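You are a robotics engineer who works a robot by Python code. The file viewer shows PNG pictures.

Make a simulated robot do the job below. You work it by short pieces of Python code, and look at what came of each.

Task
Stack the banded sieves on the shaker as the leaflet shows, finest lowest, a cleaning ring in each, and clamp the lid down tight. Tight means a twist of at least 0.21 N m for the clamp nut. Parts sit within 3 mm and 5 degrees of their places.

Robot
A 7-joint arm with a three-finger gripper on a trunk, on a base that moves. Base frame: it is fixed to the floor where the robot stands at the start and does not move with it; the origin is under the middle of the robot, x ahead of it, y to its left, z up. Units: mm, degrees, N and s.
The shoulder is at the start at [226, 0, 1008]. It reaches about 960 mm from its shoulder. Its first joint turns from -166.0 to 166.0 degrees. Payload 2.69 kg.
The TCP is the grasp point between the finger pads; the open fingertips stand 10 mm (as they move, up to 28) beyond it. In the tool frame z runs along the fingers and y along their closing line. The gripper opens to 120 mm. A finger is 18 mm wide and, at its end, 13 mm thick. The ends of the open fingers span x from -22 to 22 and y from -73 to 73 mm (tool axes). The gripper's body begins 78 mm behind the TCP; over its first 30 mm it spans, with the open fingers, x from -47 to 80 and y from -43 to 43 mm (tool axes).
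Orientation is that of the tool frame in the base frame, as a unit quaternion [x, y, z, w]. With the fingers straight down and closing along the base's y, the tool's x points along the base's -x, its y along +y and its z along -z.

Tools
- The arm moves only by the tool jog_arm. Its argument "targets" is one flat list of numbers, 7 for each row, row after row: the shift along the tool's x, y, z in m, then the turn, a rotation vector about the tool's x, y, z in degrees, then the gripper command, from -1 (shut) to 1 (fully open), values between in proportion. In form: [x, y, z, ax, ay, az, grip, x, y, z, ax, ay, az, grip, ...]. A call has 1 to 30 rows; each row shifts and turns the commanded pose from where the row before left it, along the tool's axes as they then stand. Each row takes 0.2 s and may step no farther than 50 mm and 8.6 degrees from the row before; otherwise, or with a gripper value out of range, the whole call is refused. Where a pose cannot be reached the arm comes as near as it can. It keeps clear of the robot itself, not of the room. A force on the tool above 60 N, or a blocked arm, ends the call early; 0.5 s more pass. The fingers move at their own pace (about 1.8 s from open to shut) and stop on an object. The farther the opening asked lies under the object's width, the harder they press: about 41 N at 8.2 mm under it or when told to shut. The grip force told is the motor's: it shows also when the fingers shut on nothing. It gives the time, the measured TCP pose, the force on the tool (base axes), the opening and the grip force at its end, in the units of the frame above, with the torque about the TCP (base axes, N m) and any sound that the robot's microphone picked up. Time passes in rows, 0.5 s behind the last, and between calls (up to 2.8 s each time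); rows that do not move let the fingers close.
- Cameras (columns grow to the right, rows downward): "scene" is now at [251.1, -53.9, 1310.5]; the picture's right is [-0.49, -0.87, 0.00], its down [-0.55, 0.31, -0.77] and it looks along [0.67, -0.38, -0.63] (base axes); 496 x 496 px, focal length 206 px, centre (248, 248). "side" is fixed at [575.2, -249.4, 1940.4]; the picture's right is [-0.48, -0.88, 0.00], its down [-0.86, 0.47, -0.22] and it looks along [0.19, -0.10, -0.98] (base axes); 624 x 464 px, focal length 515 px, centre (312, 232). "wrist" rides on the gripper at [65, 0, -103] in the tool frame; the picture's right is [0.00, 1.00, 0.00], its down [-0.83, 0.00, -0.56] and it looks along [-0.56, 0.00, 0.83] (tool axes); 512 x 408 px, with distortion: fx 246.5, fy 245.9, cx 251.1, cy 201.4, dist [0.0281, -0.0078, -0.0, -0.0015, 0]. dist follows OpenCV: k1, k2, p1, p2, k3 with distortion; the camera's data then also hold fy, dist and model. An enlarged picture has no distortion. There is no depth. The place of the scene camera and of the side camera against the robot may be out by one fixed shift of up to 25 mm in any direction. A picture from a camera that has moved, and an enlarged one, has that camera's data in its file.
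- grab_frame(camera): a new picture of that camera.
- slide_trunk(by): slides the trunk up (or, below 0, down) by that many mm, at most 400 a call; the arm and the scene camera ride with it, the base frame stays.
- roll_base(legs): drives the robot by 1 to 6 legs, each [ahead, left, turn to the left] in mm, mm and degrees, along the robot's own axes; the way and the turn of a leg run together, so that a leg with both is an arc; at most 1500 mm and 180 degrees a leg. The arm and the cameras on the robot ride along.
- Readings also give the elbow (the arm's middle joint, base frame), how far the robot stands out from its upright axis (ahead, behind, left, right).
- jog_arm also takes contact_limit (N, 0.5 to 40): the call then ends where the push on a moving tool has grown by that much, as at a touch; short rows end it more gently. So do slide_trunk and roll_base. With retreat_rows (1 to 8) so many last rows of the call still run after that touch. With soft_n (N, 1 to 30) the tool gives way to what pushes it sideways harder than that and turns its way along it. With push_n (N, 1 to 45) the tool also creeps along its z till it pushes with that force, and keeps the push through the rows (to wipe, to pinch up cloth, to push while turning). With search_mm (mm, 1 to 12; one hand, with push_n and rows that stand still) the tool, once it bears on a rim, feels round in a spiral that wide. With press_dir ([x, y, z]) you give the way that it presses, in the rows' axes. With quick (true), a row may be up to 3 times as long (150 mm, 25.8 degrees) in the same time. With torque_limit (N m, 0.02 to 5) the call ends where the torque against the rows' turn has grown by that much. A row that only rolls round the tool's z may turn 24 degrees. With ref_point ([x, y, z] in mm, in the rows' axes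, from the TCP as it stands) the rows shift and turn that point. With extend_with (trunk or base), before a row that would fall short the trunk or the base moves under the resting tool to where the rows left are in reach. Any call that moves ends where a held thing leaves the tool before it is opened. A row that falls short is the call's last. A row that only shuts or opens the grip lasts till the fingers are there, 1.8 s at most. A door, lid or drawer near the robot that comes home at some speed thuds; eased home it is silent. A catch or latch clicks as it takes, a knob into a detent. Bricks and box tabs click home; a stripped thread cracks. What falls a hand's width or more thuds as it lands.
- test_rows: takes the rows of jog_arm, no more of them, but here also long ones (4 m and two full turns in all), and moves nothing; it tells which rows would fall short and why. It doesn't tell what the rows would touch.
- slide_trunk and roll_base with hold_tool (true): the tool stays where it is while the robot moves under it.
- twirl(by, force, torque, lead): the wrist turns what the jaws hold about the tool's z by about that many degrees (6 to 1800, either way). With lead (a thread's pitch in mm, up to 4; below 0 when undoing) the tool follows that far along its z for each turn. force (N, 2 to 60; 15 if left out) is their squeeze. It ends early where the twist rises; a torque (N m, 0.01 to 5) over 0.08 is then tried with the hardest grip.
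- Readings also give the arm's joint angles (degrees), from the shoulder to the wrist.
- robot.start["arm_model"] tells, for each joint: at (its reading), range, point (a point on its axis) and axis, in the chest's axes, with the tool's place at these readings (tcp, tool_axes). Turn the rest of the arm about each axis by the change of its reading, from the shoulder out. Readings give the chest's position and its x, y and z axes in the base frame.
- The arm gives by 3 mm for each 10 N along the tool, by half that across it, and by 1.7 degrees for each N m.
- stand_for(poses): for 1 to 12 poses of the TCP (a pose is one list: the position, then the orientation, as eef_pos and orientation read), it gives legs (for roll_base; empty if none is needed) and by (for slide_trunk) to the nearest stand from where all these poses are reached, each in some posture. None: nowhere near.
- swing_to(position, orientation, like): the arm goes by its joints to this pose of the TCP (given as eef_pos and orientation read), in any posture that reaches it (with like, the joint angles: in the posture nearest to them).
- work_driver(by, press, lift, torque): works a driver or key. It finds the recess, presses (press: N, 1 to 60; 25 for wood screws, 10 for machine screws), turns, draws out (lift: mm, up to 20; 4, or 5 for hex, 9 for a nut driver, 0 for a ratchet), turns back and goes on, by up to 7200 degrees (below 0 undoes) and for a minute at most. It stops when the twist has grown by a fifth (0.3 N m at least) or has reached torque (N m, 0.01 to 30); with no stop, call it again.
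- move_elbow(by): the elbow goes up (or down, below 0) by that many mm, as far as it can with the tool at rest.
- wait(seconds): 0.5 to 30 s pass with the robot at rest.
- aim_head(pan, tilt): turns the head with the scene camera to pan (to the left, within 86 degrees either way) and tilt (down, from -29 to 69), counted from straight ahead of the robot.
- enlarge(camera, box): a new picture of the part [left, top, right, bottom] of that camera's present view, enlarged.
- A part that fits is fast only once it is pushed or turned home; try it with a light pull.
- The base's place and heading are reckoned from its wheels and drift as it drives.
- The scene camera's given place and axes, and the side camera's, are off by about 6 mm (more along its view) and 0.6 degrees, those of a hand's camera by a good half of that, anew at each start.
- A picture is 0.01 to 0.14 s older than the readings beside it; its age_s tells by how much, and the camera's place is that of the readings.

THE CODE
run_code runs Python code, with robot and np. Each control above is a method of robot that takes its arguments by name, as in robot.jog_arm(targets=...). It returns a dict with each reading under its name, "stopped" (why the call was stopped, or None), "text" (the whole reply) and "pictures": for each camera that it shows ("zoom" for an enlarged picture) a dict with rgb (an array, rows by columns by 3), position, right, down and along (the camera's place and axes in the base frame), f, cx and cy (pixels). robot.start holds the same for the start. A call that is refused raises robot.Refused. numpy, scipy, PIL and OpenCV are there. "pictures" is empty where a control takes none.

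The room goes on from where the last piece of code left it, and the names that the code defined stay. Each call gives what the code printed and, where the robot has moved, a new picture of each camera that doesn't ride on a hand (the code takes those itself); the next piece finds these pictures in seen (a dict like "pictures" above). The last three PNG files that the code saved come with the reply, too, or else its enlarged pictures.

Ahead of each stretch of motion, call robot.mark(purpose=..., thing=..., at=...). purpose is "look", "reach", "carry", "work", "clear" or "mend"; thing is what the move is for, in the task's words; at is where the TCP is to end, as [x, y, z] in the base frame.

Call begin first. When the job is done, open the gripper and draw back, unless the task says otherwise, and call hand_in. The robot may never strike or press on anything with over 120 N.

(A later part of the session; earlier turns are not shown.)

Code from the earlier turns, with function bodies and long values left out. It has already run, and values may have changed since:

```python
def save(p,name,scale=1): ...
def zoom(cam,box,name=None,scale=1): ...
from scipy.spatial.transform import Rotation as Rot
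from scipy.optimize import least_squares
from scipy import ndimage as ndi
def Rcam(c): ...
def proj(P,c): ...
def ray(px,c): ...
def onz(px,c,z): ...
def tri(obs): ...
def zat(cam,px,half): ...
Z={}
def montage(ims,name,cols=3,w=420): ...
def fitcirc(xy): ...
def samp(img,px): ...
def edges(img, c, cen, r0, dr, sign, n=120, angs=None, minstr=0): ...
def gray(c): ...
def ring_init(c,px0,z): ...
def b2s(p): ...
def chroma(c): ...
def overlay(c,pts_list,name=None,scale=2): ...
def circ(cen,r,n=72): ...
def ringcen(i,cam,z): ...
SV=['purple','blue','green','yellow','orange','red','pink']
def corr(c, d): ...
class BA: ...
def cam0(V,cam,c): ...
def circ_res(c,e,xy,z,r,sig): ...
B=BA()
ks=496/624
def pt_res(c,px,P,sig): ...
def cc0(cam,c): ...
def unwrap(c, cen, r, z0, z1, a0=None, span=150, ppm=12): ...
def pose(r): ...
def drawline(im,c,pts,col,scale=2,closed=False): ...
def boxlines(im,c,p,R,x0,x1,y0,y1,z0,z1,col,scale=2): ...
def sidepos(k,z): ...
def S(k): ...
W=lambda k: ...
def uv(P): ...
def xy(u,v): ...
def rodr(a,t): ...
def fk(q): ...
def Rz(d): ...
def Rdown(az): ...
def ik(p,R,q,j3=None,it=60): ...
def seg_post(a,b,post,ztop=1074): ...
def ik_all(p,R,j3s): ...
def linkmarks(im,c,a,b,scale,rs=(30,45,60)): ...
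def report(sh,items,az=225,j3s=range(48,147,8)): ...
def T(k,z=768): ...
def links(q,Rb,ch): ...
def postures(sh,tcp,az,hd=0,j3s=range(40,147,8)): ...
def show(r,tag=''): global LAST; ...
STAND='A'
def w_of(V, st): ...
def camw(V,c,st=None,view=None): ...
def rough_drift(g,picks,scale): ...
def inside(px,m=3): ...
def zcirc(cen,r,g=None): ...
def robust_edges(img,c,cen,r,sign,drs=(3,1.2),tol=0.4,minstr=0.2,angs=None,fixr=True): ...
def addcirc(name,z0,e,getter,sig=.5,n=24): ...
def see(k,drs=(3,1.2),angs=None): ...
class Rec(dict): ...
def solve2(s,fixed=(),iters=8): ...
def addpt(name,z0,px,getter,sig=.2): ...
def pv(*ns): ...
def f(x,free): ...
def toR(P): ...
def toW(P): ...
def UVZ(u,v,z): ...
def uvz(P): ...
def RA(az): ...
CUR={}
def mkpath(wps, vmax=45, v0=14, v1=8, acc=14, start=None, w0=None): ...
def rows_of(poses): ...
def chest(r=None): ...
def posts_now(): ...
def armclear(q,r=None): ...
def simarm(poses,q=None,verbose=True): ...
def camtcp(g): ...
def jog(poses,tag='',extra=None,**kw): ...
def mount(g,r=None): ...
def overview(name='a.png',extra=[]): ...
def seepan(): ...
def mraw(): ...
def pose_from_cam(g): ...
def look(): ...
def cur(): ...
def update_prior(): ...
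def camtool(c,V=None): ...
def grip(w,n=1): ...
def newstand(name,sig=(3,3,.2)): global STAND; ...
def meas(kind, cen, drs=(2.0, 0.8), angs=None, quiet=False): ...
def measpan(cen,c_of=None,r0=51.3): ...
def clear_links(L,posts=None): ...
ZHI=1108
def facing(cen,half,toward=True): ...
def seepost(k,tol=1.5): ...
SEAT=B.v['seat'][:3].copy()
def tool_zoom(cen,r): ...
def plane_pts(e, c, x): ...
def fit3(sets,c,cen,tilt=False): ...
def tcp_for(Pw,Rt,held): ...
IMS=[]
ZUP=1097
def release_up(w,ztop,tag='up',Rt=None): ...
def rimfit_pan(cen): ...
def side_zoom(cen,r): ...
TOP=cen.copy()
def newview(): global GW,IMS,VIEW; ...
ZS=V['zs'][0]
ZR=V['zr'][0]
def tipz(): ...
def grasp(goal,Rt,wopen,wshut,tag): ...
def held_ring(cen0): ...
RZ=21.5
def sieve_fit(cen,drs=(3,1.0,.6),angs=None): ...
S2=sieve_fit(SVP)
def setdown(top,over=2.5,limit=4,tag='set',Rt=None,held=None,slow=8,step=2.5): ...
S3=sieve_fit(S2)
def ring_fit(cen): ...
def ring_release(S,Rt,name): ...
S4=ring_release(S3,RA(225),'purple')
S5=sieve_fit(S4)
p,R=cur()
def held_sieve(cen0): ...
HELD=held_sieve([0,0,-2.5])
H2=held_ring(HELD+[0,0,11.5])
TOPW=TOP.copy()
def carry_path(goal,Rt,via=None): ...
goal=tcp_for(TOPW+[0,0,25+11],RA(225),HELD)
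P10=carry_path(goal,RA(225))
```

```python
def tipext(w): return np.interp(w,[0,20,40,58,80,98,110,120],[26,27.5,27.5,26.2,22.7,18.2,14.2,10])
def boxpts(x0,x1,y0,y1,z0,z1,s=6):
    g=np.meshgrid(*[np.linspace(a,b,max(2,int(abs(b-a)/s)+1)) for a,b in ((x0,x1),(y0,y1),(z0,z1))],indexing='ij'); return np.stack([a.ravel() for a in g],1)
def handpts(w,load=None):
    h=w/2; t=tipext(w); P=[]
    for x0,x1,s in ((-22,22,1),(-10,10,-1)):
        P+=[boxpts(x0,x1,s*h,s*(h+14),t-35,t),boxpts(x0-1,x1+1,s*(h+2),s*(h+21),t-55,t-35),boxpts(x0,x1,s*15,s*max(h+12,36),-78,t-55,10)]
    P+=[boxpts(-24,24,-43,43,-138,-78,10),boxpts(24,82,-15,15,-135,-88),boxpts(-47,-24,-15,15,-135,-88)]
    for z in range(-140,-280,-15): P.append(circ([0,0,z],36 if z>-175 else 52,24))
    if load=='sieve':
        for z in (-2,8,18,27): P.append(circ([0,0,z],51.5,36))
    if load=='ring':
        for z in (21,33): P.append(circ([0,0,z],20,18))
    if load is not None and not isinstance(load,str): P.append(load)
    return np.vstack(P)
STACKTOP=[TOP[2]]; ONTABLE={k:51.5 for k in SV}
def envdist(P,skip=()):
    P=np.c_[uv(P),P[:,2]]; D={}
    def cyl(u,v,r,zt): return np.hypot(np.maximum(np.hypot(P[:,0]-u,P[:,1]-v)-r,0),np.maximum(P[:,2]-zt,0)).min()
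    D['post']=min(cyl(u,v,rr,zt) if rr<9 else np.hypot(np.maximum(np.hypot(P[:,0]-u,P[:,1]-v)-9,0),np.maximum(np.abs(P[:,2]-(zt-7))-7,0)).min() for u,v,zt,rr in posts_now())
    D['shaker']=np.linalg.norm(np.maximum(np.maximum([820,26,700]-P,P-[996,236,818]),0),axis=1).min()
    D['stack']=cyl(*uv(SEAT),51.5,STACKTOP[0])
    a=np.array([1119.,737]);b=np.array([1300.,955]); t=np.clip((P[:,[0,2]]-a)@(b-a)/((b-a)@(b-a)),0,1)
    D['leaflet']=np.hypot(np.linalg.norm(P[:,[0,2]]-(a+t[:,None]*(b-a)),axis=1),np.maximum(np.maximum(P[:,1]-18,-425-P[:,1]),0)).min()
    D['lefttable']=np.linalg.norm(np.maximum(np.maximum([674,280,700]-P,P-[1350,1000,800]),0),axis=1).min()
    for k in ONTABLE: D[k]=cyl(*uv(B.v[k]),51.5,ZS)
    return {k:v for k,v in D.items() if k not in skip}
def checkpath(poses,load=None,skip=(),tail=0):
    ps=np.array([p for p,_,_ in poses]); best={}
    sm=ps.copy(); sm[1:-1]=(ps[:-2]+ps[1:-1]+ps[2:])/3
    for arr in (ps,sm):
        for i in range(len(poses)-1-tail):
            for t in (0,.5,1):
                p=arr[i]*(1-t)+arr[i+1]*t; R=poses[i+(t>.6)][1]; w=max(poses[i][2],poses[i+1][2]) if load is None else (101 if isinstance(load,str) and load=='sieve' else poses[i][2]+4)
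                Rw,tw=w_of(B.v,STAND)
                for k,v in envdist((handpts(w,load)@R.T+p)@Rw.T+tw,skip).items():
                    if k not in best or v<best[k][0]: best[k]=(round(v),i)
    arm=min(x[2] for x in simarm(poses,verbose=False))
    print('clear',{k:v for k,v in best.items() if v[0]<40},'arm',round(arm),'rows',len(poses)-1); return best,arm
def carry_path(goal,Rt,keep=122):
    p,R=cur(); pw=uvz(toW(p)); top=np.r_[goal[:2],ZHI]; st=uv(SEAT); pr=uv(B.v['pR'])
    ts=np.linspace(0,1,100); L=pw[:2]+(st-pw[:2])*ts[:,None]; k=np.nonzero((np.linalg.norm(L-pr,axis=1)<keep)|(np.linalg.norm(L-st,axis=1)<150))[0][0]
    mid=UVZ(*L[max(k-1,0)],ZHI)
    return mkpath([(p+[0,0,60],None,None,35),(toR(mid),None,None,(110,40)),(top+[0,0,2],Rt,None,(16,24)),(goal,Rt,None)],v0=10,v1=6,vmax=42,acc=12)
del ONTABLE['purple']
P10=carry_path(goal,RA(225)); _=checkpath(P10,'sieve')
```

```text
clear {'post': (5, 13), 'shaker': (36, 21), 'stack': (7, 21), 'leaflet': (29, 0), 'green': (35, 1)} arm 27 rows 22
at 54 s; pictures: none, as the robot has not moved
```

```python
from scipy.spatial.transform import Slerp
def mkpath(wps,vmax=45,v0=14,v1=8,acc=14,start=None,w0=None):
    p,R=start or cur(); w=CUR['w'] if w0 is None else w0
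    Ps=[p]+[np.array(x[0],float) for x in wps]; Rs=[R]+[x[1] for x in wps]; Ws=[w]+[x[2] for x in wps]
    dense=[Ps[0]]; marks=[0]
    for i in range(1,len(Ps)):
        if i<len(Ps)-1:
            a,b=Ps[i-1]-Ps[i],Ps[i+1]-Ps[i]; rad=wps[i-1][3] if len(wps[i-1])>3 else 40
            ra,rb=(rad,rad) if np.isscalar(rad) else rad
            la=min(ra,np.linalg.norm(dense[-1]-Ps[i])); lb=min(rb,np.linalg.norm(b)*(0.5 if i<len(Ps)-2 else 1))
            A=Ps[i]+a/np.linalg.norm(a)*la; Bp=Ps[i]+b/np.linalg.norm(b)*lb
            for k,t in enumerate(np.linspace(0,1,21)):
                dense.append((1-t)**2*A+2*t*(1-t)*Ps[i]+t*t*Bp)
                if k==10: marks.append(len(dense)-1)
        else: dense.append(Ps[i]); marks.append(len(dense)-1)
    dense=np.array(dense); s=np.r_[0,np.cumsum(np.linalg.norm(np.diff(dense,axis=0),axis=1)+1e-9)]; sm=s[marks]; L=s[-1]
    if Rs[-1] is None: Rs[-1]=[x for x in Rs if x is not None][-1]
    if Ws[-1] is None: Ws[-1]=[x for x in Ws if x is not None][-1]
    ir=[i for i,x in enumerate(Rs) if x is not None]; iw=[i for i,x in enumerate(Ws) if x is not None]
    sl=Slerp(sm[ir],Rot.from_matrix([Rs[i] for i in ir]))
    xs=np.linspace(0,L,max(int(L),20)+1); v=np.minimum(vmax,np.minimum(np.sqrt(v0**2*.5+2*acc*xs),np.sqrt(v1**2*.5+acc*(L-xs))))
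    for i,x in enumerate(wps):
        if len(x)>4: v=np.minimum(v,np.sqrt(x[4]**2+acc*np.abs(xs-sm[i+1])))
    Rr=sl(np.minimum(xs,sm[ir][-1])); rate=np.degrees((Rr[:-1].inv()*Rr[1:]).magnitude())/np.diff(xs); v=np.minimum(v,7.8/np.maximum(np.r_[rate,rate[-1]],1e-6))
    tt=np.r_[0,np.cumsum(np.diff(xs)/((v[1:]+v[:-1])/2))]; n=int(np.ceil(tt[-1])); ss=np.interp(np.linspace(0,tt[-1],n+1),tt,xs)
    poses=[(np.array([np.interp(x,s,dense[:,k]) for k in range(3)]),sl(min(x,sm[ir][-1])).as_matrix(),np.interp(x,sm[iw],[Ws[i] for i in iw])) for x in ss]
    poses[0]=(p,R,w)
    return poses
def carry_path(goal,Rt,keep=122):
    p,R=cur(); pw=uvz(toW(p)); top=np.r_[goal[:2],ZHI]; st=uv(SEAT); pr=uv(B.v['pR'])
    ts=np.linspace(0,1,100); L=pw[:2]+(st-pw[:2])*ts[:,None]; k=np.nonzero((np.linalg.norm(L-pr,axis=1)<keep)|(np.linalg.norm(L-st,axis=1)<150))[0][0]
    mid=UVZ(*L[max(k-1,0)],ZHI+3)
    return mkpath([(p+[0,0,60],None,None,35),(toR(mid),None,None,(110,40),34),(top+[0,0,3],Rt,None,(14,22),13),(goal,Rt,None)],v0=10,v1=6,vmax=46,acc=13)
P10=carry_path(goal,RA(225)); _=checkpath(P10,'sieve'); print(np.array([uvz(toW(p)) for p,_,_ in P10]).round(0).tolist()); print(robot.test_rows(targets=rows_of(P10))['text'])
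```

```text
clear {'post': (16, 13), 'shaker': (35, 1), 'stack': (7, 24), 'leaflet': (29, 0), 'green': (35, 1)} arm 27 rows 25
[[1039.0, -76.0, 766.0], [1039.0, -76.0, 779.0], [1039.0, -76.0, 804.0], [1037.0, -72.0, 841.0], [1032.0, -65.0, 885.0], [1027.0, -57.0, 928.0], [1022.0, -49.0, 972.0], [1017.0, -41.0, 1016.0], [1011.0, -31.0, 1055.0], [1003.0, -18.0, 1087.0], [989.0, 5.0, 1110.0], [967.0, 40.0, 1111.0], [948.0, 69.0, 1111.0], [933.0, 94.0, 1111.0], [921.0, 114.0, 1111.0], [912.0, 128.0, 1108.0], [910.0, 132.0, 1094.0], [909.0, 132.0, 1074.0], [909.0, 132.0, 1047.0], [909.0, 132.0, 1014.0], [909.0, 132.0, 978.0], [909.0, 132.0, 946.0], [909.0, 132.0, 921.0], [909.0, 132.0, 901.0], [909.0, 132.0, 888.0], [909.0, 132.0, 881.0]]
every row is in reach
at 54 s; pictures: scene, side
```

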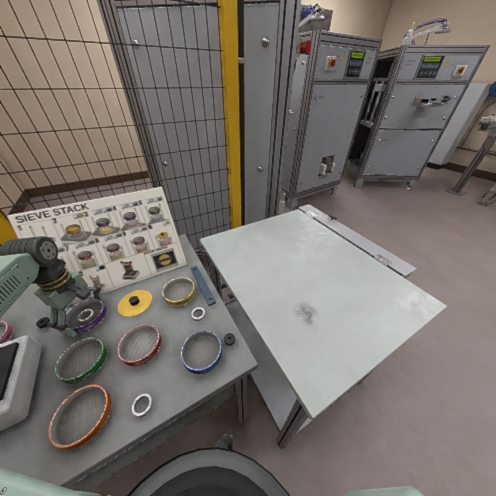

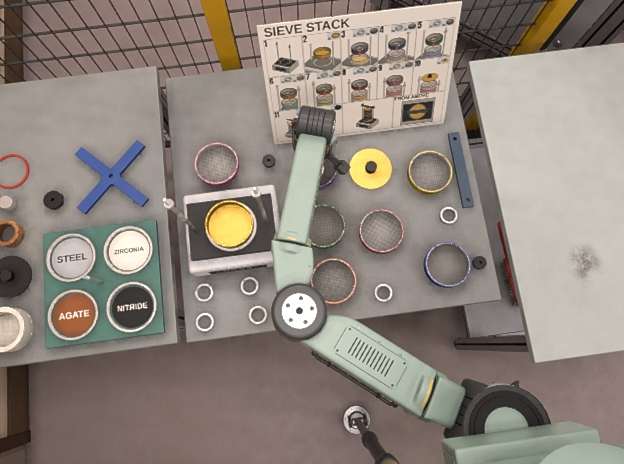

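```python
robot.mark(purpose='carry',thing='purple 32 um sieve',at=tcp_for(TOPW+[0,0,25],RA(225),HELD).round(1).tolist())
r=jog(P10,'carryPurple',extra=grip(CUR['w'])); look(); print('cam-tcp err',cur()[0]-goal)
HELD=held_sieve(HELD); H2=held_ring(HELD+[0,0,11.5]); print(H2-HELD); overview()
zt=zat('wrist',(252,95),105); save(zt,'b.png',2.4)
```

```text
carryPurple stop: None | t 59.8 tcp [ 886.5 -203.6  880.3] uv [899.9  132.33] az 224.3 tilt [0.09 0.14] 
  F [0.1, -1.0, -0.4] T [0.02, 0.03, -0.01] w 101.3 gf 15.9 
  q [-81.4, 99.4, 86.1, 75.1, 82.1, 96.1, 141.0] elbow [548.  65.] 1074.3 chest [230.4, -390.4, 1010.5] base [117.4, -344.3, -21.5]
  err [ 0.4 -1.  -0.5] [ 0.14 -0.09 -0.23] rows 26 armclear 49
  >> joints allow a turn about the tool's z of: [30.0, -310.0]
mount [  63.3     0.14 -101.85] [  62.77   -0.85 -102.45] [ 0.08 -0.14  0.02]
cam-tcp err [ 0.54 -0.84 -1.12]
sieve in hand [ 0.02  0.09 -1.92] 0.115 120 tilt [ 0.64 -0.07]
ring in hand [-0.2   0.79  9.56] 0.073 tilt [0.47 0.1 ]
[-0.22  0.7  11.48]
at 60 s; pictures: scene, side, a.png, b.png
```

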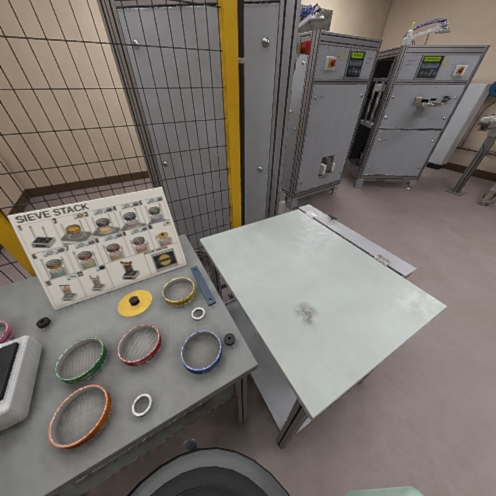

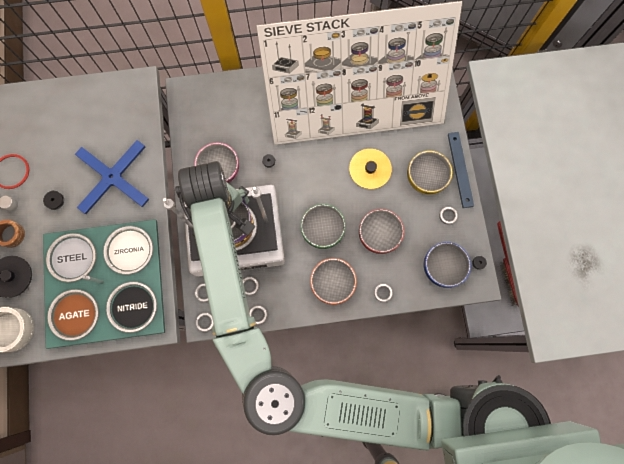

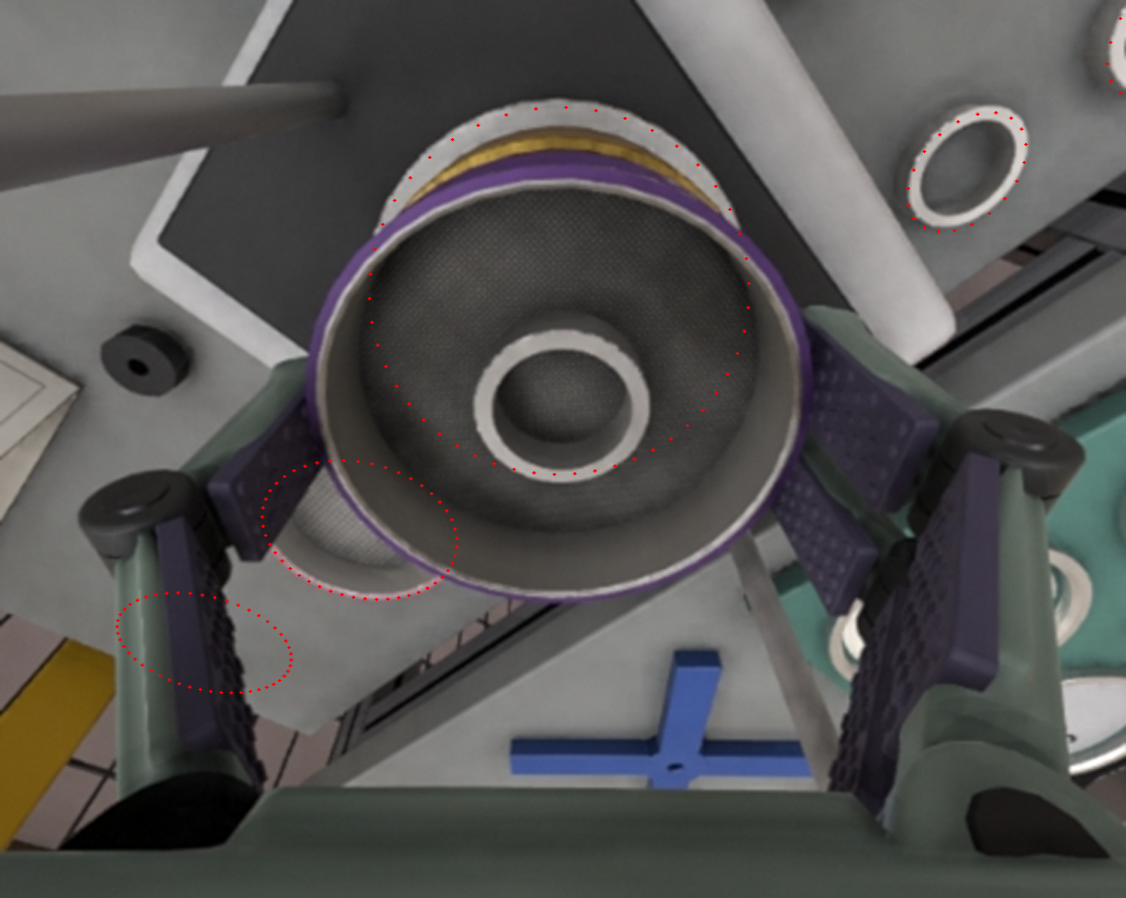

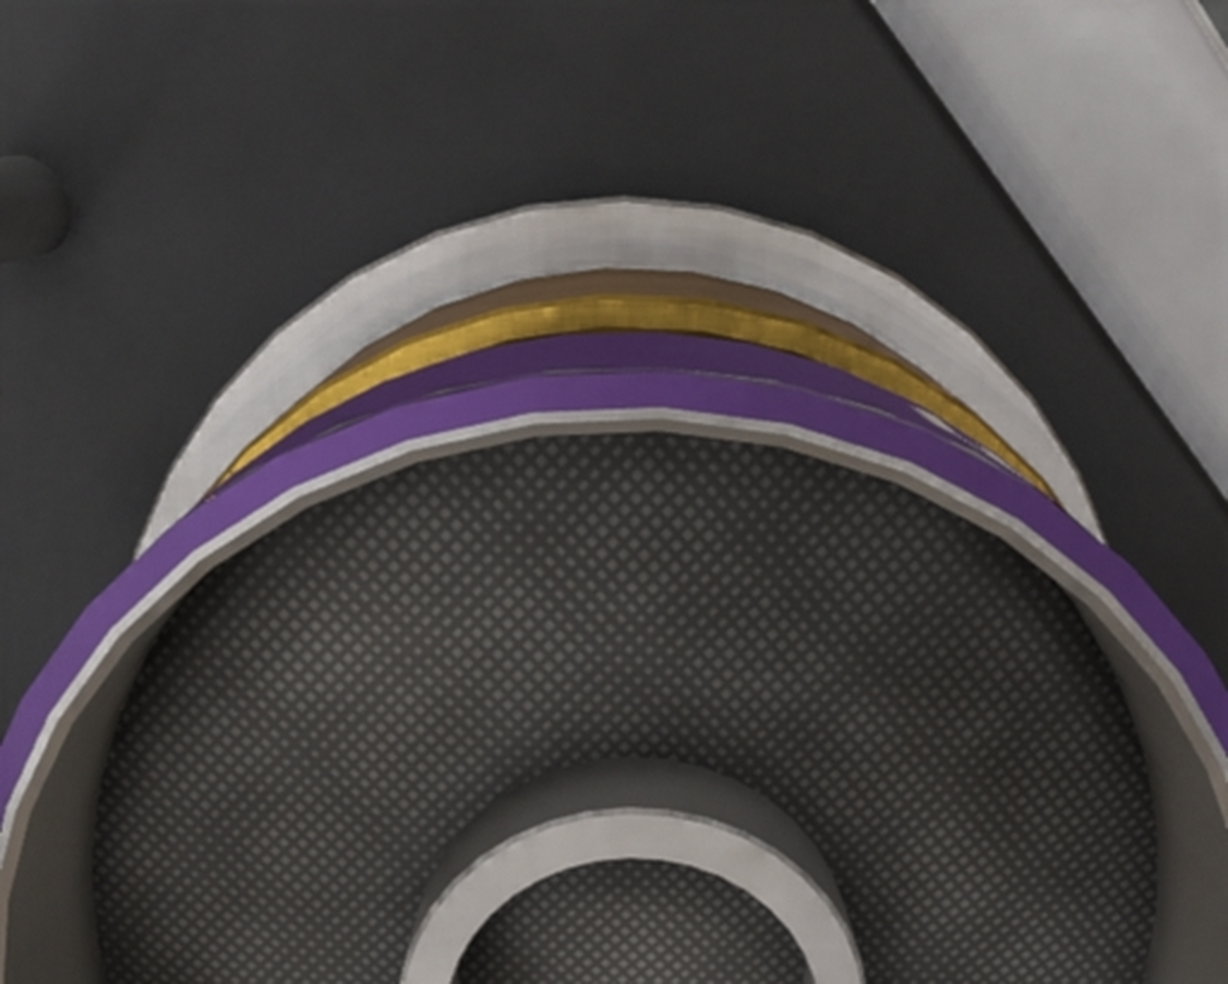

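```python
def rod_edges(z0,c,k,zs,r=4.0,dr=2.5):
    ax=B.v[k]; d=ax-c['position'][:2]; n=np.array([-d[1],d[0]])/np.linalg.norm(d); out=[]; img=z0['rgb'].astype(float)
    for z in zs:
        pair=[]
        for s in (1,-1):
            ts=np.arange(s*r-dr,s*r+dr,.05); px=proj(np.c_[ax+ts[:,None]*n,np.full(len(ts),z)],c)
            if px.min()<2 or px[:,0].max()>img.shape[1]-2 or px[:,1].max()>img.shape[0]-2: break
            g=np.sqrt(sum(ndi.gaussian_filter1d(samp(img[...,j],px),3,order=1)**2 for j in range(3))); j=np.argmax(g)
            if 2<j<len(ts)-3 and g[j]>1.2: pair.append((px[j],ts[j]))
        if len(pair)==2 and abs(pair[0][1]-pair[1][1]-2*r)<0.8: out.append((pair[0][0],pair[1][0],pair[0][1]-pair[1][1]))
    return out
def rod_res(c,k,out):
    def sd_(px):
        d=ray(px,c)[:,:2]; d/=np.linalg.norm(d,axis=1)[:,None]; v=B.v[k]-c['position'][:2]; return d[:,0]*v[1]-d[:,1]*v[0]
    return (sd_(np.array([o[0] for o in out]))+sd_(np.array([o[1] for o in out])))/2
def shifted(c,x):
    o=dict(c); R=Rot.from_rotvec(np.radians(x[3:])).as_matrix(); o['position']=c['position']+x[:3]
    for k in ('right','down','along'): o[k]=R@c[k]
    return o
def localize(marks,rods={},x0=None,drs=(3,1.0,.6),sig=(2,.15)):
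    # marks: (name, centre, radius, image fn, sign, angles); gives the view's error as shift and turn
    x=np.zeros(6) if x0 is None else np.array(x0,float); zs={}
    cg=camw(B.v,GW)
    def zoomfor(P):
        pp=proj(P,cg); pp=pp[inside(pp)]; lo,hi=pp.min(0),pp.max(0); return zat('wrist',(lo+hi)/2,min(max(max((hi-lo)[0],(hi-lo)[1]*512/408)/2+14,25),255))
    for m in marks:
        a=np.linspace(0,6.28,40) if m[5] is None else m[5]; zs[m[0]]=zoomfor(np.c_[m[1][0]+m[2]*np.cos(a),m[1][1]+m[2]*np.sin(a),np.full(len(a),m[1][2])])
    for k,zz_ in rods.items(): zs[k]=zoomfor(np.array([[*B.v[k],z] for z in zz_]))
    for dr in drs:
        E={}; RD={}
        for nm,cen,r,fn,sg,angs in marks:
            e,st=edges(fn(zs[nm]),shifted(camw(B.v,zs[nm]),x),cen,r,dr,sg,n=60,angs=angs)
            if len(e)>5: E[nm]=e[st>.3*np.percentile(st,70)]
        for k,zz_ in rods.items():
            o=rod_edges(zs[k],shifted(camw(B.v,zs[k]),x),k,zz_,dr=min(dr,2.5)+.2)
            if len(o)>2: RD[k]=o
        CW={k:camw(B.v,z) for k,z in zs.items()}
        def f(x,parts=False):
            r={nm:circ_res(shifted(CW[nm],x),E[nm],cen[:2],cen[2],rr,.15*np.sqrt(len(E[nm])/6)) for nm,cen,rr,_,_,_ in marks if nm in E}
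            r.update({k:rod_res(shifted(CW[k],x),k,o)/(.15*np.sqrt(len(o)/2)) for k,o in RD.items()})
            return r if parts else np.concatenate(list(r.values())+[x[:3]/sig[0],x[3:]/sig[1]])
        x=least_squares(f,x,loss='cauchy',f_scale=.6).x
    info={nm:(len(E[nm]),round(float(np.median(circ_res(shifted(CW[nm],x),E[nm],cen[:2],cen[2],rr,1))),2)) for nm,cen,rr,_,_,_ in marks if nm in E}
    info.update({k:(len(o),round(float(np.median(rod_res(shifted(CW[k],x),k,o))),2),round(float(np.median([a[2] for a in o])),2)) for k,o in RD.items()})
    print('view error',x.round(2),info)
    for nm in E: IMS.append(overlay(zs[nm],[E[nm]],scale=1))
    for k,o in RD.items(): IMS.append(overlay(zs[k],[np.array([a[0] for a in o]),np.array([a[1] for a in o])],scale=1))
    # apply: true pose of the tool, in reported coordinates
    p,R=pose_from_cam(GW); Rw,tw=w_of(B.v,STAND); dR=Rot.from_rotvec(np.radians(x[3:])).as_matrix(); cp=cg['position']
    pw=cp+x[:3]+dR@(toW(p)-cp); CUR['pose']=(toR(pw),Rw.T@dR@Rw@R); CUR['for']=id(LAST); CUR['x']=x
    return x
def ringmark(i): return ('ring%d'%i,np.r_[B.v['ring%d'%i],B.v['zr'][0]],19.97,gray,-1,None)
SEAT=B.v['seat'][:3].copy(); TOPW=SEAT+[.16,.47,26]
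IMS=[]
x=localize([('seat',SEAT,56.1,gray,-1,facing(SEAT,50)),ringmark(0),('pink',np.r_[B.v['pink'],ZS],49.75,chroma,1,facing(B.v['pink'],60,False))],rods={'pR':np.arange(840,905,3),'pL':np.arange(850,915,3)})
montage(IMS,'a.png',3,420)
p,R=cur(); print('held - target',toW(p+R@HELD)-TOPW-[0,0,25])
c=shifted(camw(B.v,zt),x); e,_=edges(gray(zt),c,TOPW,50.75,.8,-1,angs=facing(TOPW,35)); print('pan rim',np.median(circ_res(c,e,TOPW[:2],TOPW[2],50.75,1)),circ_res(c,e,TOPW[:2],TOPW[2],50.75,1)[::10])
```

```text
view error [ 0.68  1.05  0.08  0.02 -0.14 -0.14] {'seat': (80, -0.14), 'ring0': (60, 0.04), 'pink': (76, 0.01), 'pR': (10, 0.06, 7.8), 'pL': (18, -0.09, 7.8)}
held - target [ 1.47  0.13 10.01]
pan rim -5.684341886080802e-14 [-0.1   0.    0.05 -0.1   0.15  0.15  0.1   0.1 ]
at 60 s; pictures: a.png
```

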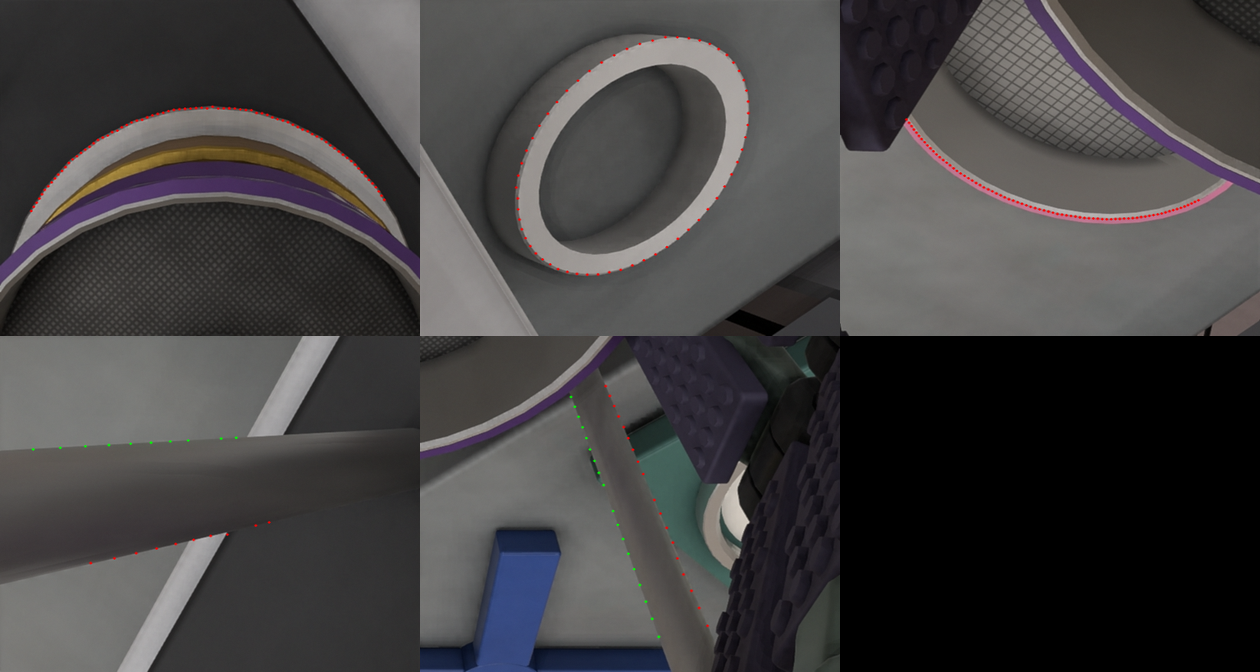

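```python
def level_R(tilt_deg,frac=1):
    p,R=cur(); n=R@np.array([-np.radians(tilt_deg[0]),-np.radians(tilt_deg[1]),1]); n/=np.linalg.norm(n)
    return Rot.from_rotvec(np.cross(n,[0,0,-1])*frac).as_matrix()@R
def stackloc(rodz=(840,905)):
    return localize([('seat',SEAT,56.0,gray,-1,facing(SEAT,48))]+[ringmark(i) for i in RINGS_SEEN]+[('pink',np.r_[B.v['pink'],ZS],49.75,chroma,1,facing(B.v['pink'],50,False))],rods={'pR':np.arange(rodz[0],rodz[1],3),'pL':np.arange(rodz[0]+10,rodz[1]+10,3)})
RINGS_SEEN=[0]
Rt=level_R([.55,0],.6)
r=setdown(TOPW+[0,0,25],over=3,limit=5,Rt=Rt,tag='seatPurple')
stackloc(); HELD=held_sieve(HELD); p,R=cur(); print('held - target',toW(p+R@HELD)-TOPW-[0,0,25]); save(zat('wrist',(252,150),150),'a.png',2.2)
```

```text
seatPurple stop: stopped in row 5: the force on the tool changed by as much as was asked; the commanded pose now lies on the row's line, as far along as the tool got | t 61.5 tcp [ 885.1 -202.   871.5] uv [898.02 133.31] az 224.3 tilt [-0.09 -0.14] 
  F [-0.1, 0.4, 1.4] T [0.02, -0.04, -0.02] w 101.3 gf 15.7 
  q [-81.6, 98.7, 86.5, 75.3, 82.2, 95.7, 141.0] elbow [543.  66.] 1067.8 chest [230.3, -390.4, 1010.4] base [117.4, -344.3, -21.5]
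  err [-1.1  0.6  4.6] [-0.11 -0.16  0.08] rows 5 armclear 45
  >> joints allow a turn about the tool's z of: [30.0, -310.0]
  >> stopped in row 5: the force on the tool changed by as much as was asked; the commanded pose now lies on the row's line, as far along as the tool got
mount [  64.36   -0.26 -102.45] [  63.7    -0.2  -102.72] [-0.02 -0.31  0.06]
held - target [-1.91 -0.22  1.41]
view error [ 1.81  0.67 -0.67  0.12 -0.07 -0.16] {'seat': (80, -0.04), 'ring0': (60, 0.05), 'pink': (80, -0.0), 'pR': (13, -0.0, 7.8), 'pL': (21, -0.11, 7.85)}
sieve in hand [ 0.02  0.02 -1.81] 0.054 120 tilt [ 0.46 -0.04]
held - target [0.12 0.42 0.75]
at 62 s; pictures: scene, side, a.png
```

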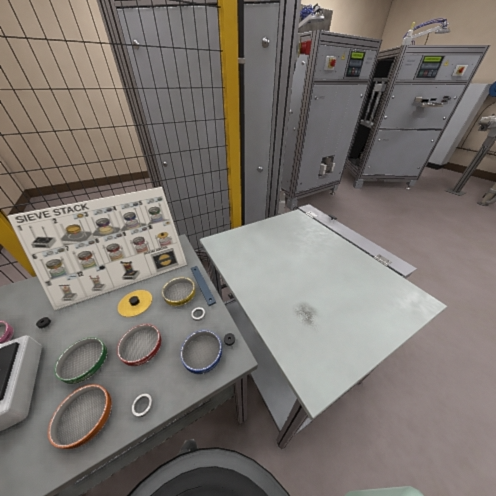

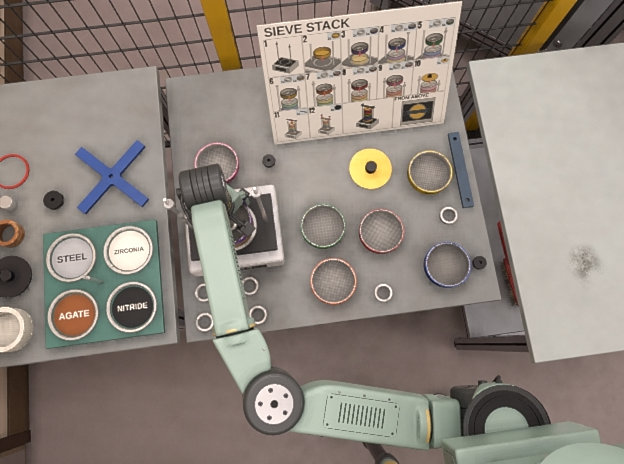

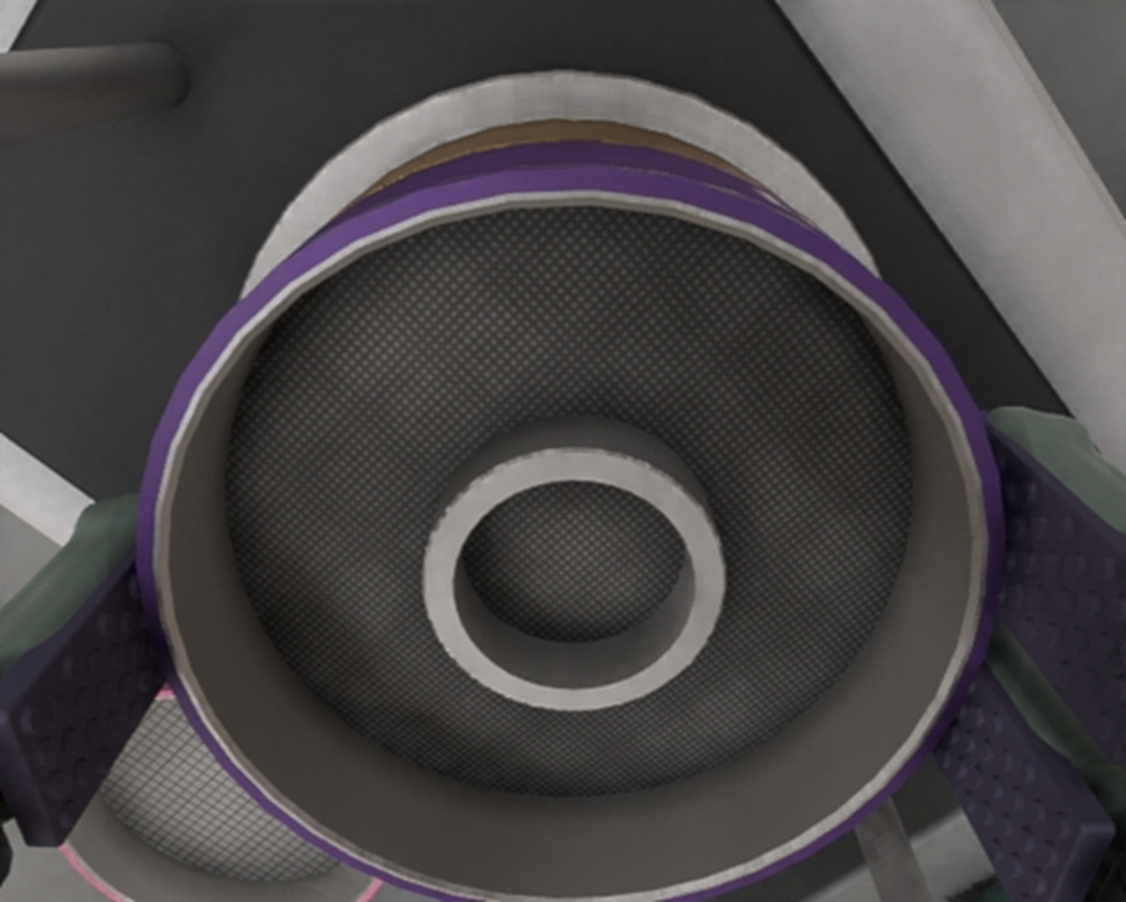

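```python
STACKTOP[0]=TOPW[2]+25
CA,ch=chest(); SH=uvz(toW(CA@[100,0,0]+ch))
for i in (0,1,2,3,6):
    RING=np.r_[B.v['ring%d'%i],ZR]
    for az in (200,215,225,315,335):
        P=handpts(52)@Rdown(az-21.3).T+RING+[0,0,21.5]; d=envdist(P)
        ps=postures(SH,uvz(RING+[0,0,21.5]),az,j3s=[92])
        print(i,az,{k:round(v) for k,v in d.items() if v<35},[int(q[6]) for _,q,_,_ in ps])
```

```text
0 200 {'shaker': 14, 'lefttable': 11} []
0 215 {'shaker': 4, 'lefttable': 11} [162]
0 225 {'shaker': 0, 'lefttable': 13} [152]
0 315 {'shaker': 4, 'stack': 20, 'lefttable': 22} [62]
0 335 {'shaker': 17, 'stack': 21, 'lefttable': 15} [42]
1 200 {'lefttable': 6} []
1 215 {'lefttable': 7} [164]
1 225 {'lefttable': 9} [154]
1 315 {'lefttable': 17} [64]
1 335 {'lefttable': 11} [44]
2 200 {'shaker': 12, 'stack': 29} [160]
2 215 {'shaker': 3, 'stack': 30} [145]
2 225 {'shaker': 0, 'stack': 33} [135]
2 315 {'shaker': 0, 'stack': 29} [45]
2 335 {'shaker': 9, 'stack': 10} [25]
3 200 {} [161]
3 215 {} [146]
3 225 {} [136]
3 315 {} [46]
3 335 {} [26]
6 200 {'blue': 31} [88]
6 215 {'blue': 23} [73]
6 225 {'blue': 21} [63]
6 315 {'blue': 32, 'yellow': 20} [-26]
6 335 {'yellow': 30} [-46]
at 62 s; pictures: none, as the robot has not moved
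```

```python
a=zoom('side',[160,320,200,350]); 
c1=cc0('side',a)
b=Z['scene',1]; c2=cc0('scene',b)
montage([a['rgb'],b['rgb']],'a.png',2,624)
```

```text
at 62 s; pictures: a.png
```

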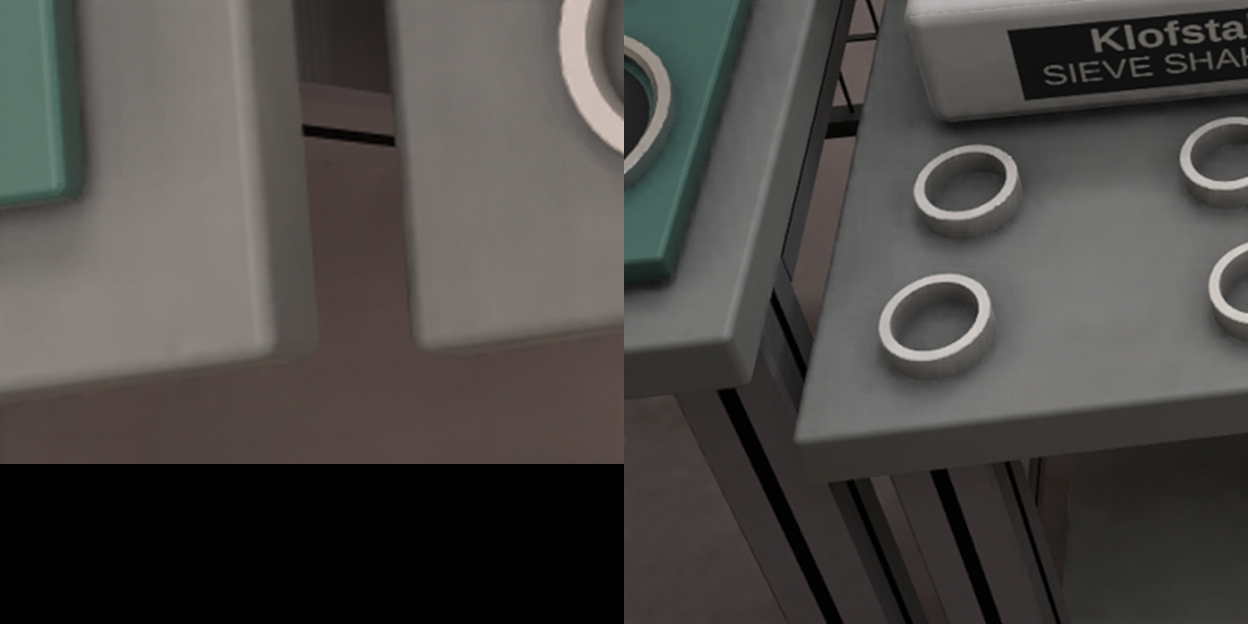

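```python
P_,_=tri([((272,350),c1),(np.array([731-624,338])*ks,c2)]); print('left table corner',uvz(P_),_)
def leave_path(target,Rt,w,wopen=115,keep=118):
    p,R=cur(); st=uv(SEAT); tw=uvz(toW(target)); pr=uv(B.v['pR']); pl=uv(B.v['pL'])
    ts=np.linspace(0,1,100); L=tw[:2]+(st-tw[:2])*ts[:,None]
    k=np.nonzero((np.linalg.norm(L-pr,axis=1)<keep)|(np.linalg.norm(L-pl,axis=1)<keep)|(np.linalg.norm(L-st,axis=1)<125))[0][0]
    mid=UVZ(*L[max(k-1,0)],ZUP)
    far=np.linalg.norm(uv(mid)-tw[:2])
    wps=[(np.r_[p[:2],ZUP],R,wopen,(22,14),14),(toR(mid),R,wopen,(40,60),36)]
    wps+=[(target+[0,0,70 if far>60 else 110],Rt,None,(90,40)),(target,Rt,w)]
    return mkpath(wps,v0=9,v1=7,vmax=46,acc=13,w0=wopen)
def release_to(P,tag,name,wopen=115):
    # the first part is 'clear', the rest 'reach'
    rows=grip(wopen)+rows_of(P); r=robot.jog_arm(targets=rows); CUR['w']=P[-1][2]; show(r,tag); return r
RING=np.r_[B.v['ring6'],ZR]
P11=leave_path(toR(RING+[0,0,48]),RA(225),56); _=checkpath(P11,skip=('stack',)); print(np.array([uvz(toW(p)) for p,_,_ in P11]).round(0).tolist())
```

```text
left table corner [674.97 274.38 795.93] [0.30631006522958776, 0.3063100652296775]
clear {'post': (20, 0), 'blue': (22, 26), 'yellow': (36, 26)} arm 44 rows 27
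[[909.0, 132.0, 871.0], [909.0, 132.0, 883.0], [909.0, 132.0, 908.0], [909.0, 132.0, 946.0], [909.0, 132.0, 988.0], [909.0, 132.0, 1024.0], [909.0, 132.0, 1053.0], [909.0, 132.0, 1076.0], [909.0, 129.0, 1092.0], [908.0, 113.0, 1097.0], [907.0, 90.0, 1097.0], [906.0, 60.0, 1097.0], [904.0, 24.0, 1097.0], [902.0, -18.0, 1097.0], [900.0, -58.0, 1092.0], [899.0, -92.0, 1076.0], [897.0, -127.0, 1052.0], [895.0, -163.0, 1024.0], [894.0, -199.0, 997.0], [892.0, -235.0, 970.0], [890.0, -271.0, 943.0], [888.0, -307.0, 916.0], [887.0, -337.0, 890.0], [886.0, -358.0, 864.0], [885.0, -370.0, 840.0], [885.0, -371.0, 820.0], [885.0, -371.0, 805.0], [885.0, -371.0, 797.0]]
at 62 s; pictures: none, as the robot has not moved
```

```python
_envdist=envdist
def envdist(P,skip=()):
    D=_envdist(P,skip); Q=np.c_[uv(P),P[:,2]]
    if 'lefttable' not in skip: D['lefttable']=np.linalg.norm(np.maximum(np.maximum([674,273,700]-Q,Q-[1350,1000,797]),0),axis=1).min()
    return D
LEVELS={}
def top_check(name):
    # from above: place of the top sieve and its ring, against the seat
    cen=np.r_[TOPW[:2],TOPW[2]+25]
    localize([('seat',SEAT,56.0,gray,-1,facing(SEAT,70))]+[ringmark(i) for i in RINGS_TOP],rods={'pR':np.arange(860,1010,6),'pL':np.arange(cen[2]+10,1000,4)})
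    x=CUR['x']; S_=sieve_fit(cen); Rg=ring_fit(S_+[0,0,-11.5])
    z0=zcirc(S_,52); c=shifted(camw(B.v,z0),x); rs=49.8
    cen2=cen.copy()
    for dr in (2.5,.8):
        e,_=edges(chroma(z0),c,cen2,rs,dr,1); cen2,er=fit3([(e,rs)],c,cen2)
    print(name,'top - seat',(cen2-SEAT).round(2),'expected z',round(cen[2]-SEAT[2],1),'| ring - sieve',(Rg-S_).round(2)); LEVELS[name]=(cen2,Rg-S_)
    return np.r_[cen2[:2],cen[2]]
RINGS_TOP=[0,1]
def out_path(target,Rt,w,keep=118):
    p,R=cur(); st=uv(SEAT); tw=uvz(toW(target)); pr=uv(B.v['pR']); pl=uv(B.v['pL'])
    ts=np.linspace(0,1,100); L=tw[:2]+(st-tw[:2])*ts[:,None]
    k=np.nonzero((np.linalg.norm(L-pr,axis=1)<keep)|(np.linalg.norm(L-pl,axis=1)<keep)|(np.linalg.norm(L-st,axis=1)<125))[0][0]
    mid=UVZ(*L[max(k-1,0)],ZUP); far=np.linalg.norm(uv(mid)-tw[:2])
    return mkpath([(toR(mid),R,CUR['w'],(40,60),36),(target+[0,0,70 if far>60 else 110],Rt,w+4,(90,40)),(target,Rt,w)],v0=14,v1=7,vmax=46,acc=13)
robot.mark(purpose='clear',thing='purple 32 um sieve',at=toR([*SEAT[:2],ZUP]).round(1).tolist())
r=release_up(115,ZUP,Rt=RA(225)); look(); TOPW=top_check('purple'); montage(IMS,'a.png',4,320)
robot.mark(purpose='reach',thing='cleaning ring',at=toR(RING+[0,0,RZ]).round(1).tolist())
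P11=out_path(toR(RING+[0,0,48]),RA(225),56); b,a=checkpath(P11); assert b['post'][0]>12 and a>25
r=jog(P11,'overRing6'); look(); R2=ring_fit(RING); print('ring off',R2-RING); overview('b.png')
```

```text
up stop: None | t 64.4 tcp [ 884.  -202.9 1097.2] uv [897.32 132.07] az 224.7 tilt [-0.07 -0.25] 
  F [0.5, -0.7, 0.1] T [0.02, -0.01, 0.01] w 114.7 gf 0.1 
  q [-71.0, 116.2, 79.5, 48.9, 75.4, 114.6, 151.4] elbow [598.  11.] 1176.3 chest [230.3, -390.4, 1010.5] base [117.4, -344.3, -21.5]
mount [  64.26    0.66 -103.33] [  63.73   -0.27 -103.7 ] [-0.07 -0.2   0.04]
view error [ 1.96  1.21 -0.61  0.07 -0.01 -0.14] {'seat': (80, -0.05), 'ring0': (60, -0.05), 'ring1': (60, 0.05), 'pR': (25, 0.01, 7.85), 'pL': (20, -0.03, 7.9)}
sieve off [-2.13 -1.05  1.86] n 120 err 0.049
purple top - seat [ 0.3   0.95 51.34] expected z 51.0 | ring - sieve [  0.12   0.75 -12.22]
clear {'post': (33, 1), 'blue': (22, 18), 'yellow': (36, 18)} arm 141 rows 19
overRing6 stop: None | t 68.5 tcp [ 677.6 -662.   795.4] uv [ 871.79 -370.64] az 224.4 tilt [ 0.47 -0.02] 
  F [0.6, 0.3, -0.8] T [0.04, 0.02, 0.01] w 56.2 gf 0.1 
  q [-47.5, 102.8, 94.3, 119.5, 81.3, 80.1, 64.5] elbow [720. -45.] 1087.5 chest [231.0, -389.9, 1011.2] base [117.4, -344.3, -21.5]
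  err [ 0.9 -1.1 -1.9] [-0.02 -0.47 -0.12] rows 19 armclear 120
  >> joints allow a turn about the tool's z of: [100.0, -240.0]
mount [  62.44    0.79 -102.17] [  62.98    0.42 -101.21] [ 0.08 -0.16  0.07]
ring off [1.79 0.57 0.1 ]
at 69 s; pictures: scene, side, a.png, b.png
```

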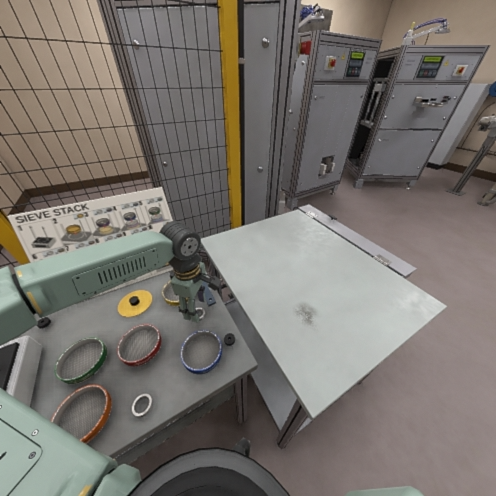

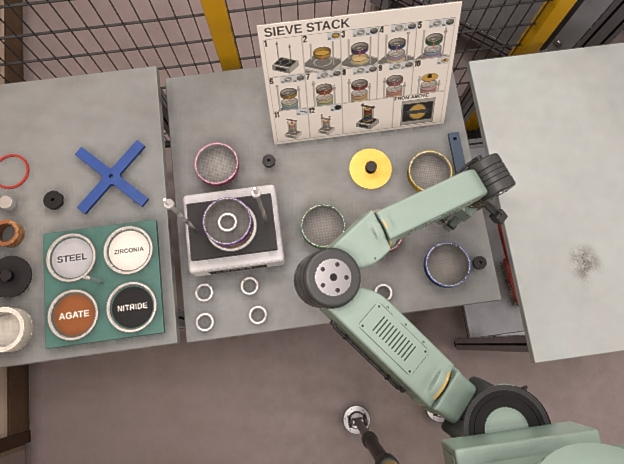

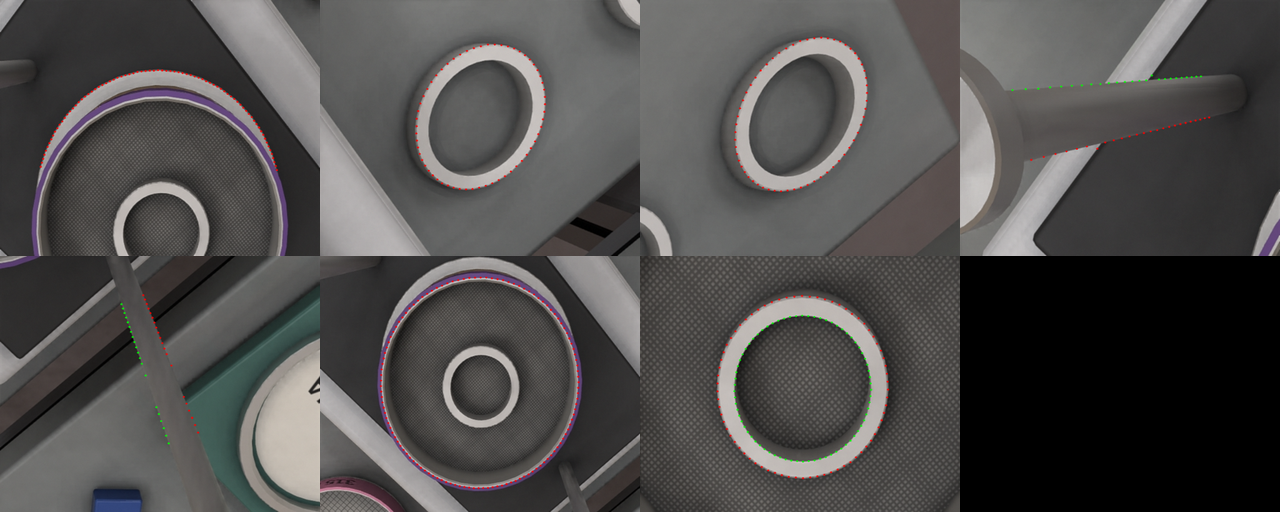

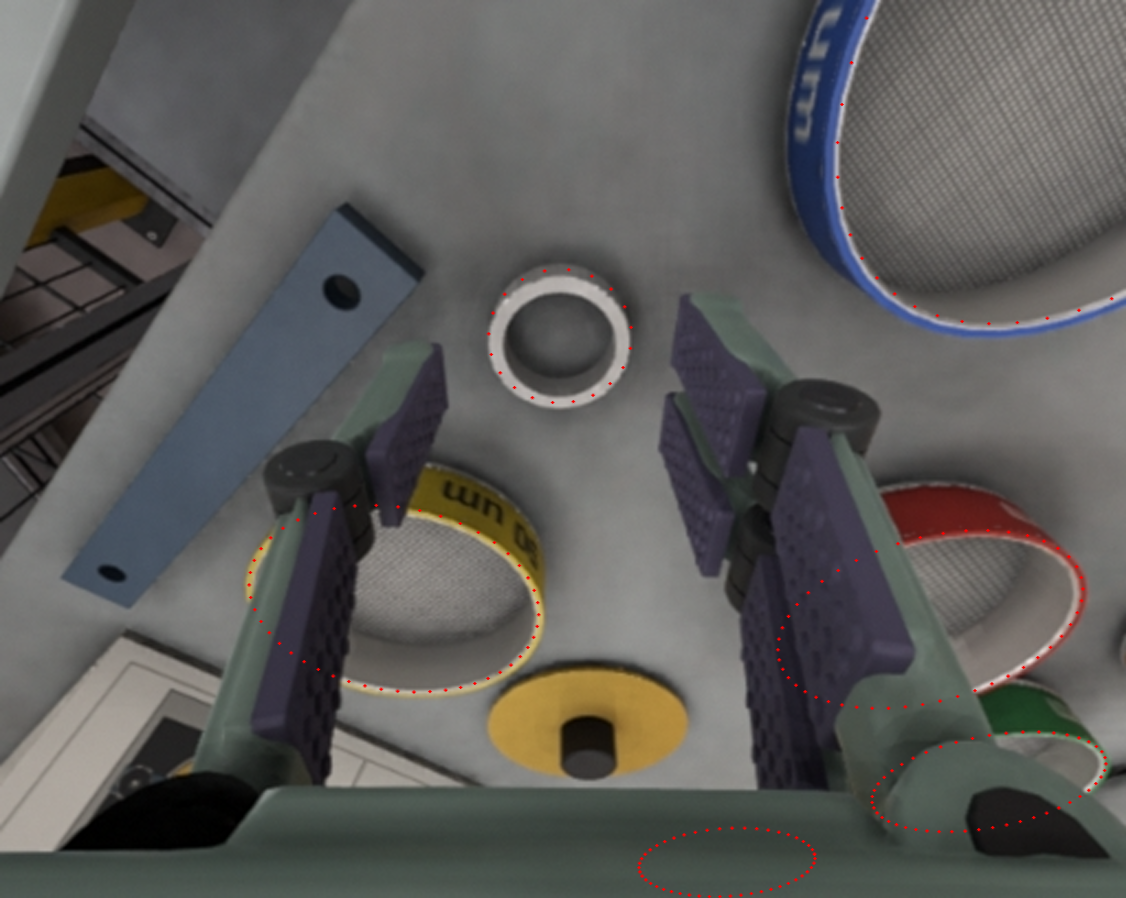

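```python
def ring_to(name,Rt,via=None,lift=62):
    global HELD
    SVP=np.r_[B.v[name],ZS]; p,R=cur(); g=tcp_for(SVP+[0,0,20],Rt,HELD)
    wps=[(p+[0,0,lift],None,None,35)]+(via or [])+[(g+[0,0,28],Rt,None,(60,18)),(g,Rt,None)]
    P=mkpath(wps,v0=10,v1=7,acc=12); b,a=checkpath(P,'ring',skip=(name,)); assert a>20 and b['post'][0]>15
    robot.mark(purpose='carry',thing='cleaning ring',at=tcp_for(SVP+[0,0,-12],Rt,HELD).round(1).tolist())
    r=jog(P,'ringTo'+name,extra=grip(CUR['w'])); look(); HELD=held_ring(HELD); return sieve_fit(SVP)
r=grasp(toR(R2+[0,0,RZ]),RA(240),50,35,'grabRing6')
HELD=held_ring([0,0,RZ]); assert 36<r['width']<40
S2=ring_to('blue',RA(225)); montage(IMS+[GW['rgb']],'a.png',3,420)
```

```text
grabRing6 stop: None | t 70.4 tcp [ 679.7 -661.4  770.6] uv [ 873.52 -369.32] az 239.5 tilt [-0.07  0.22] 
  F [-0.4, -1.0, 0.7] T [0.0, 0.0, 0.0] w 37.6 gf 10.6 
  q [-46.8, 101.7, 97.8, 119.1, 83.3, 77.7, 49.5] elbow [725. -46.] 1081.6 chest [230.9, -389.9, 1011.1] base [117.4, -344.3, -21.5]
  err [ 1.2 -1.  -0.3] [ 0.22  0.07 -0.01] rows 6 armclear 116
  >> mean force: [-0.08, 0.07, 0.04]
  >> joints allow a turn about the tool's z of: [120.0, -220.0]
mount [  65.39    1.66 -103.18] [  64.9     0.52 -103.  ] [-0.11 -0.24 -0.1 ]
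cam-tcp err [-0.94 -1.38  0.21]
ring in hand [-0.06 -0.28 20.16] 0.083 tilt [0.1  0.11]
clear {'yellow': (28, 0)} arm 116 rows 9
ringToblue stop: None | t 72.7 tcp [ 579.3 -588.9  807. ] uv [ 753.65 -338.24] az 224.6 tilt [0.11 0.02] 
  F [0.5, 1.1, 0.2] T [0.02, 0.04, -0.01] w 37.6 gf 10.0 
  q [-60.6, 104.9, 88.7, 141.5, 79.7, 79.2, 55.0] elbow [658.   5.] 1102.8 chest [230.9, -389.9, 1011.2] base [117.4, -344.3, -21.5]
  err [0.6 1.7 0.4] [ 0.02 -0.11  0.13] rows 10 armclear 159
  >> joints allow a turn about the tool's z of: [120.0, -230.0]
mount [  63.65    0.37 -103.53] [  62.82    0.96 -102.57] [-0.1  -0.18 -0.09]
ring in hand [-0.08 -0.34 20.2 ] 0.12 tilt [0.42 0.1 ]
sieve off [ 1.91 -0.13  1.52] n 90 err 0.05
at 73 s; pictures: scene, side, a.png
```

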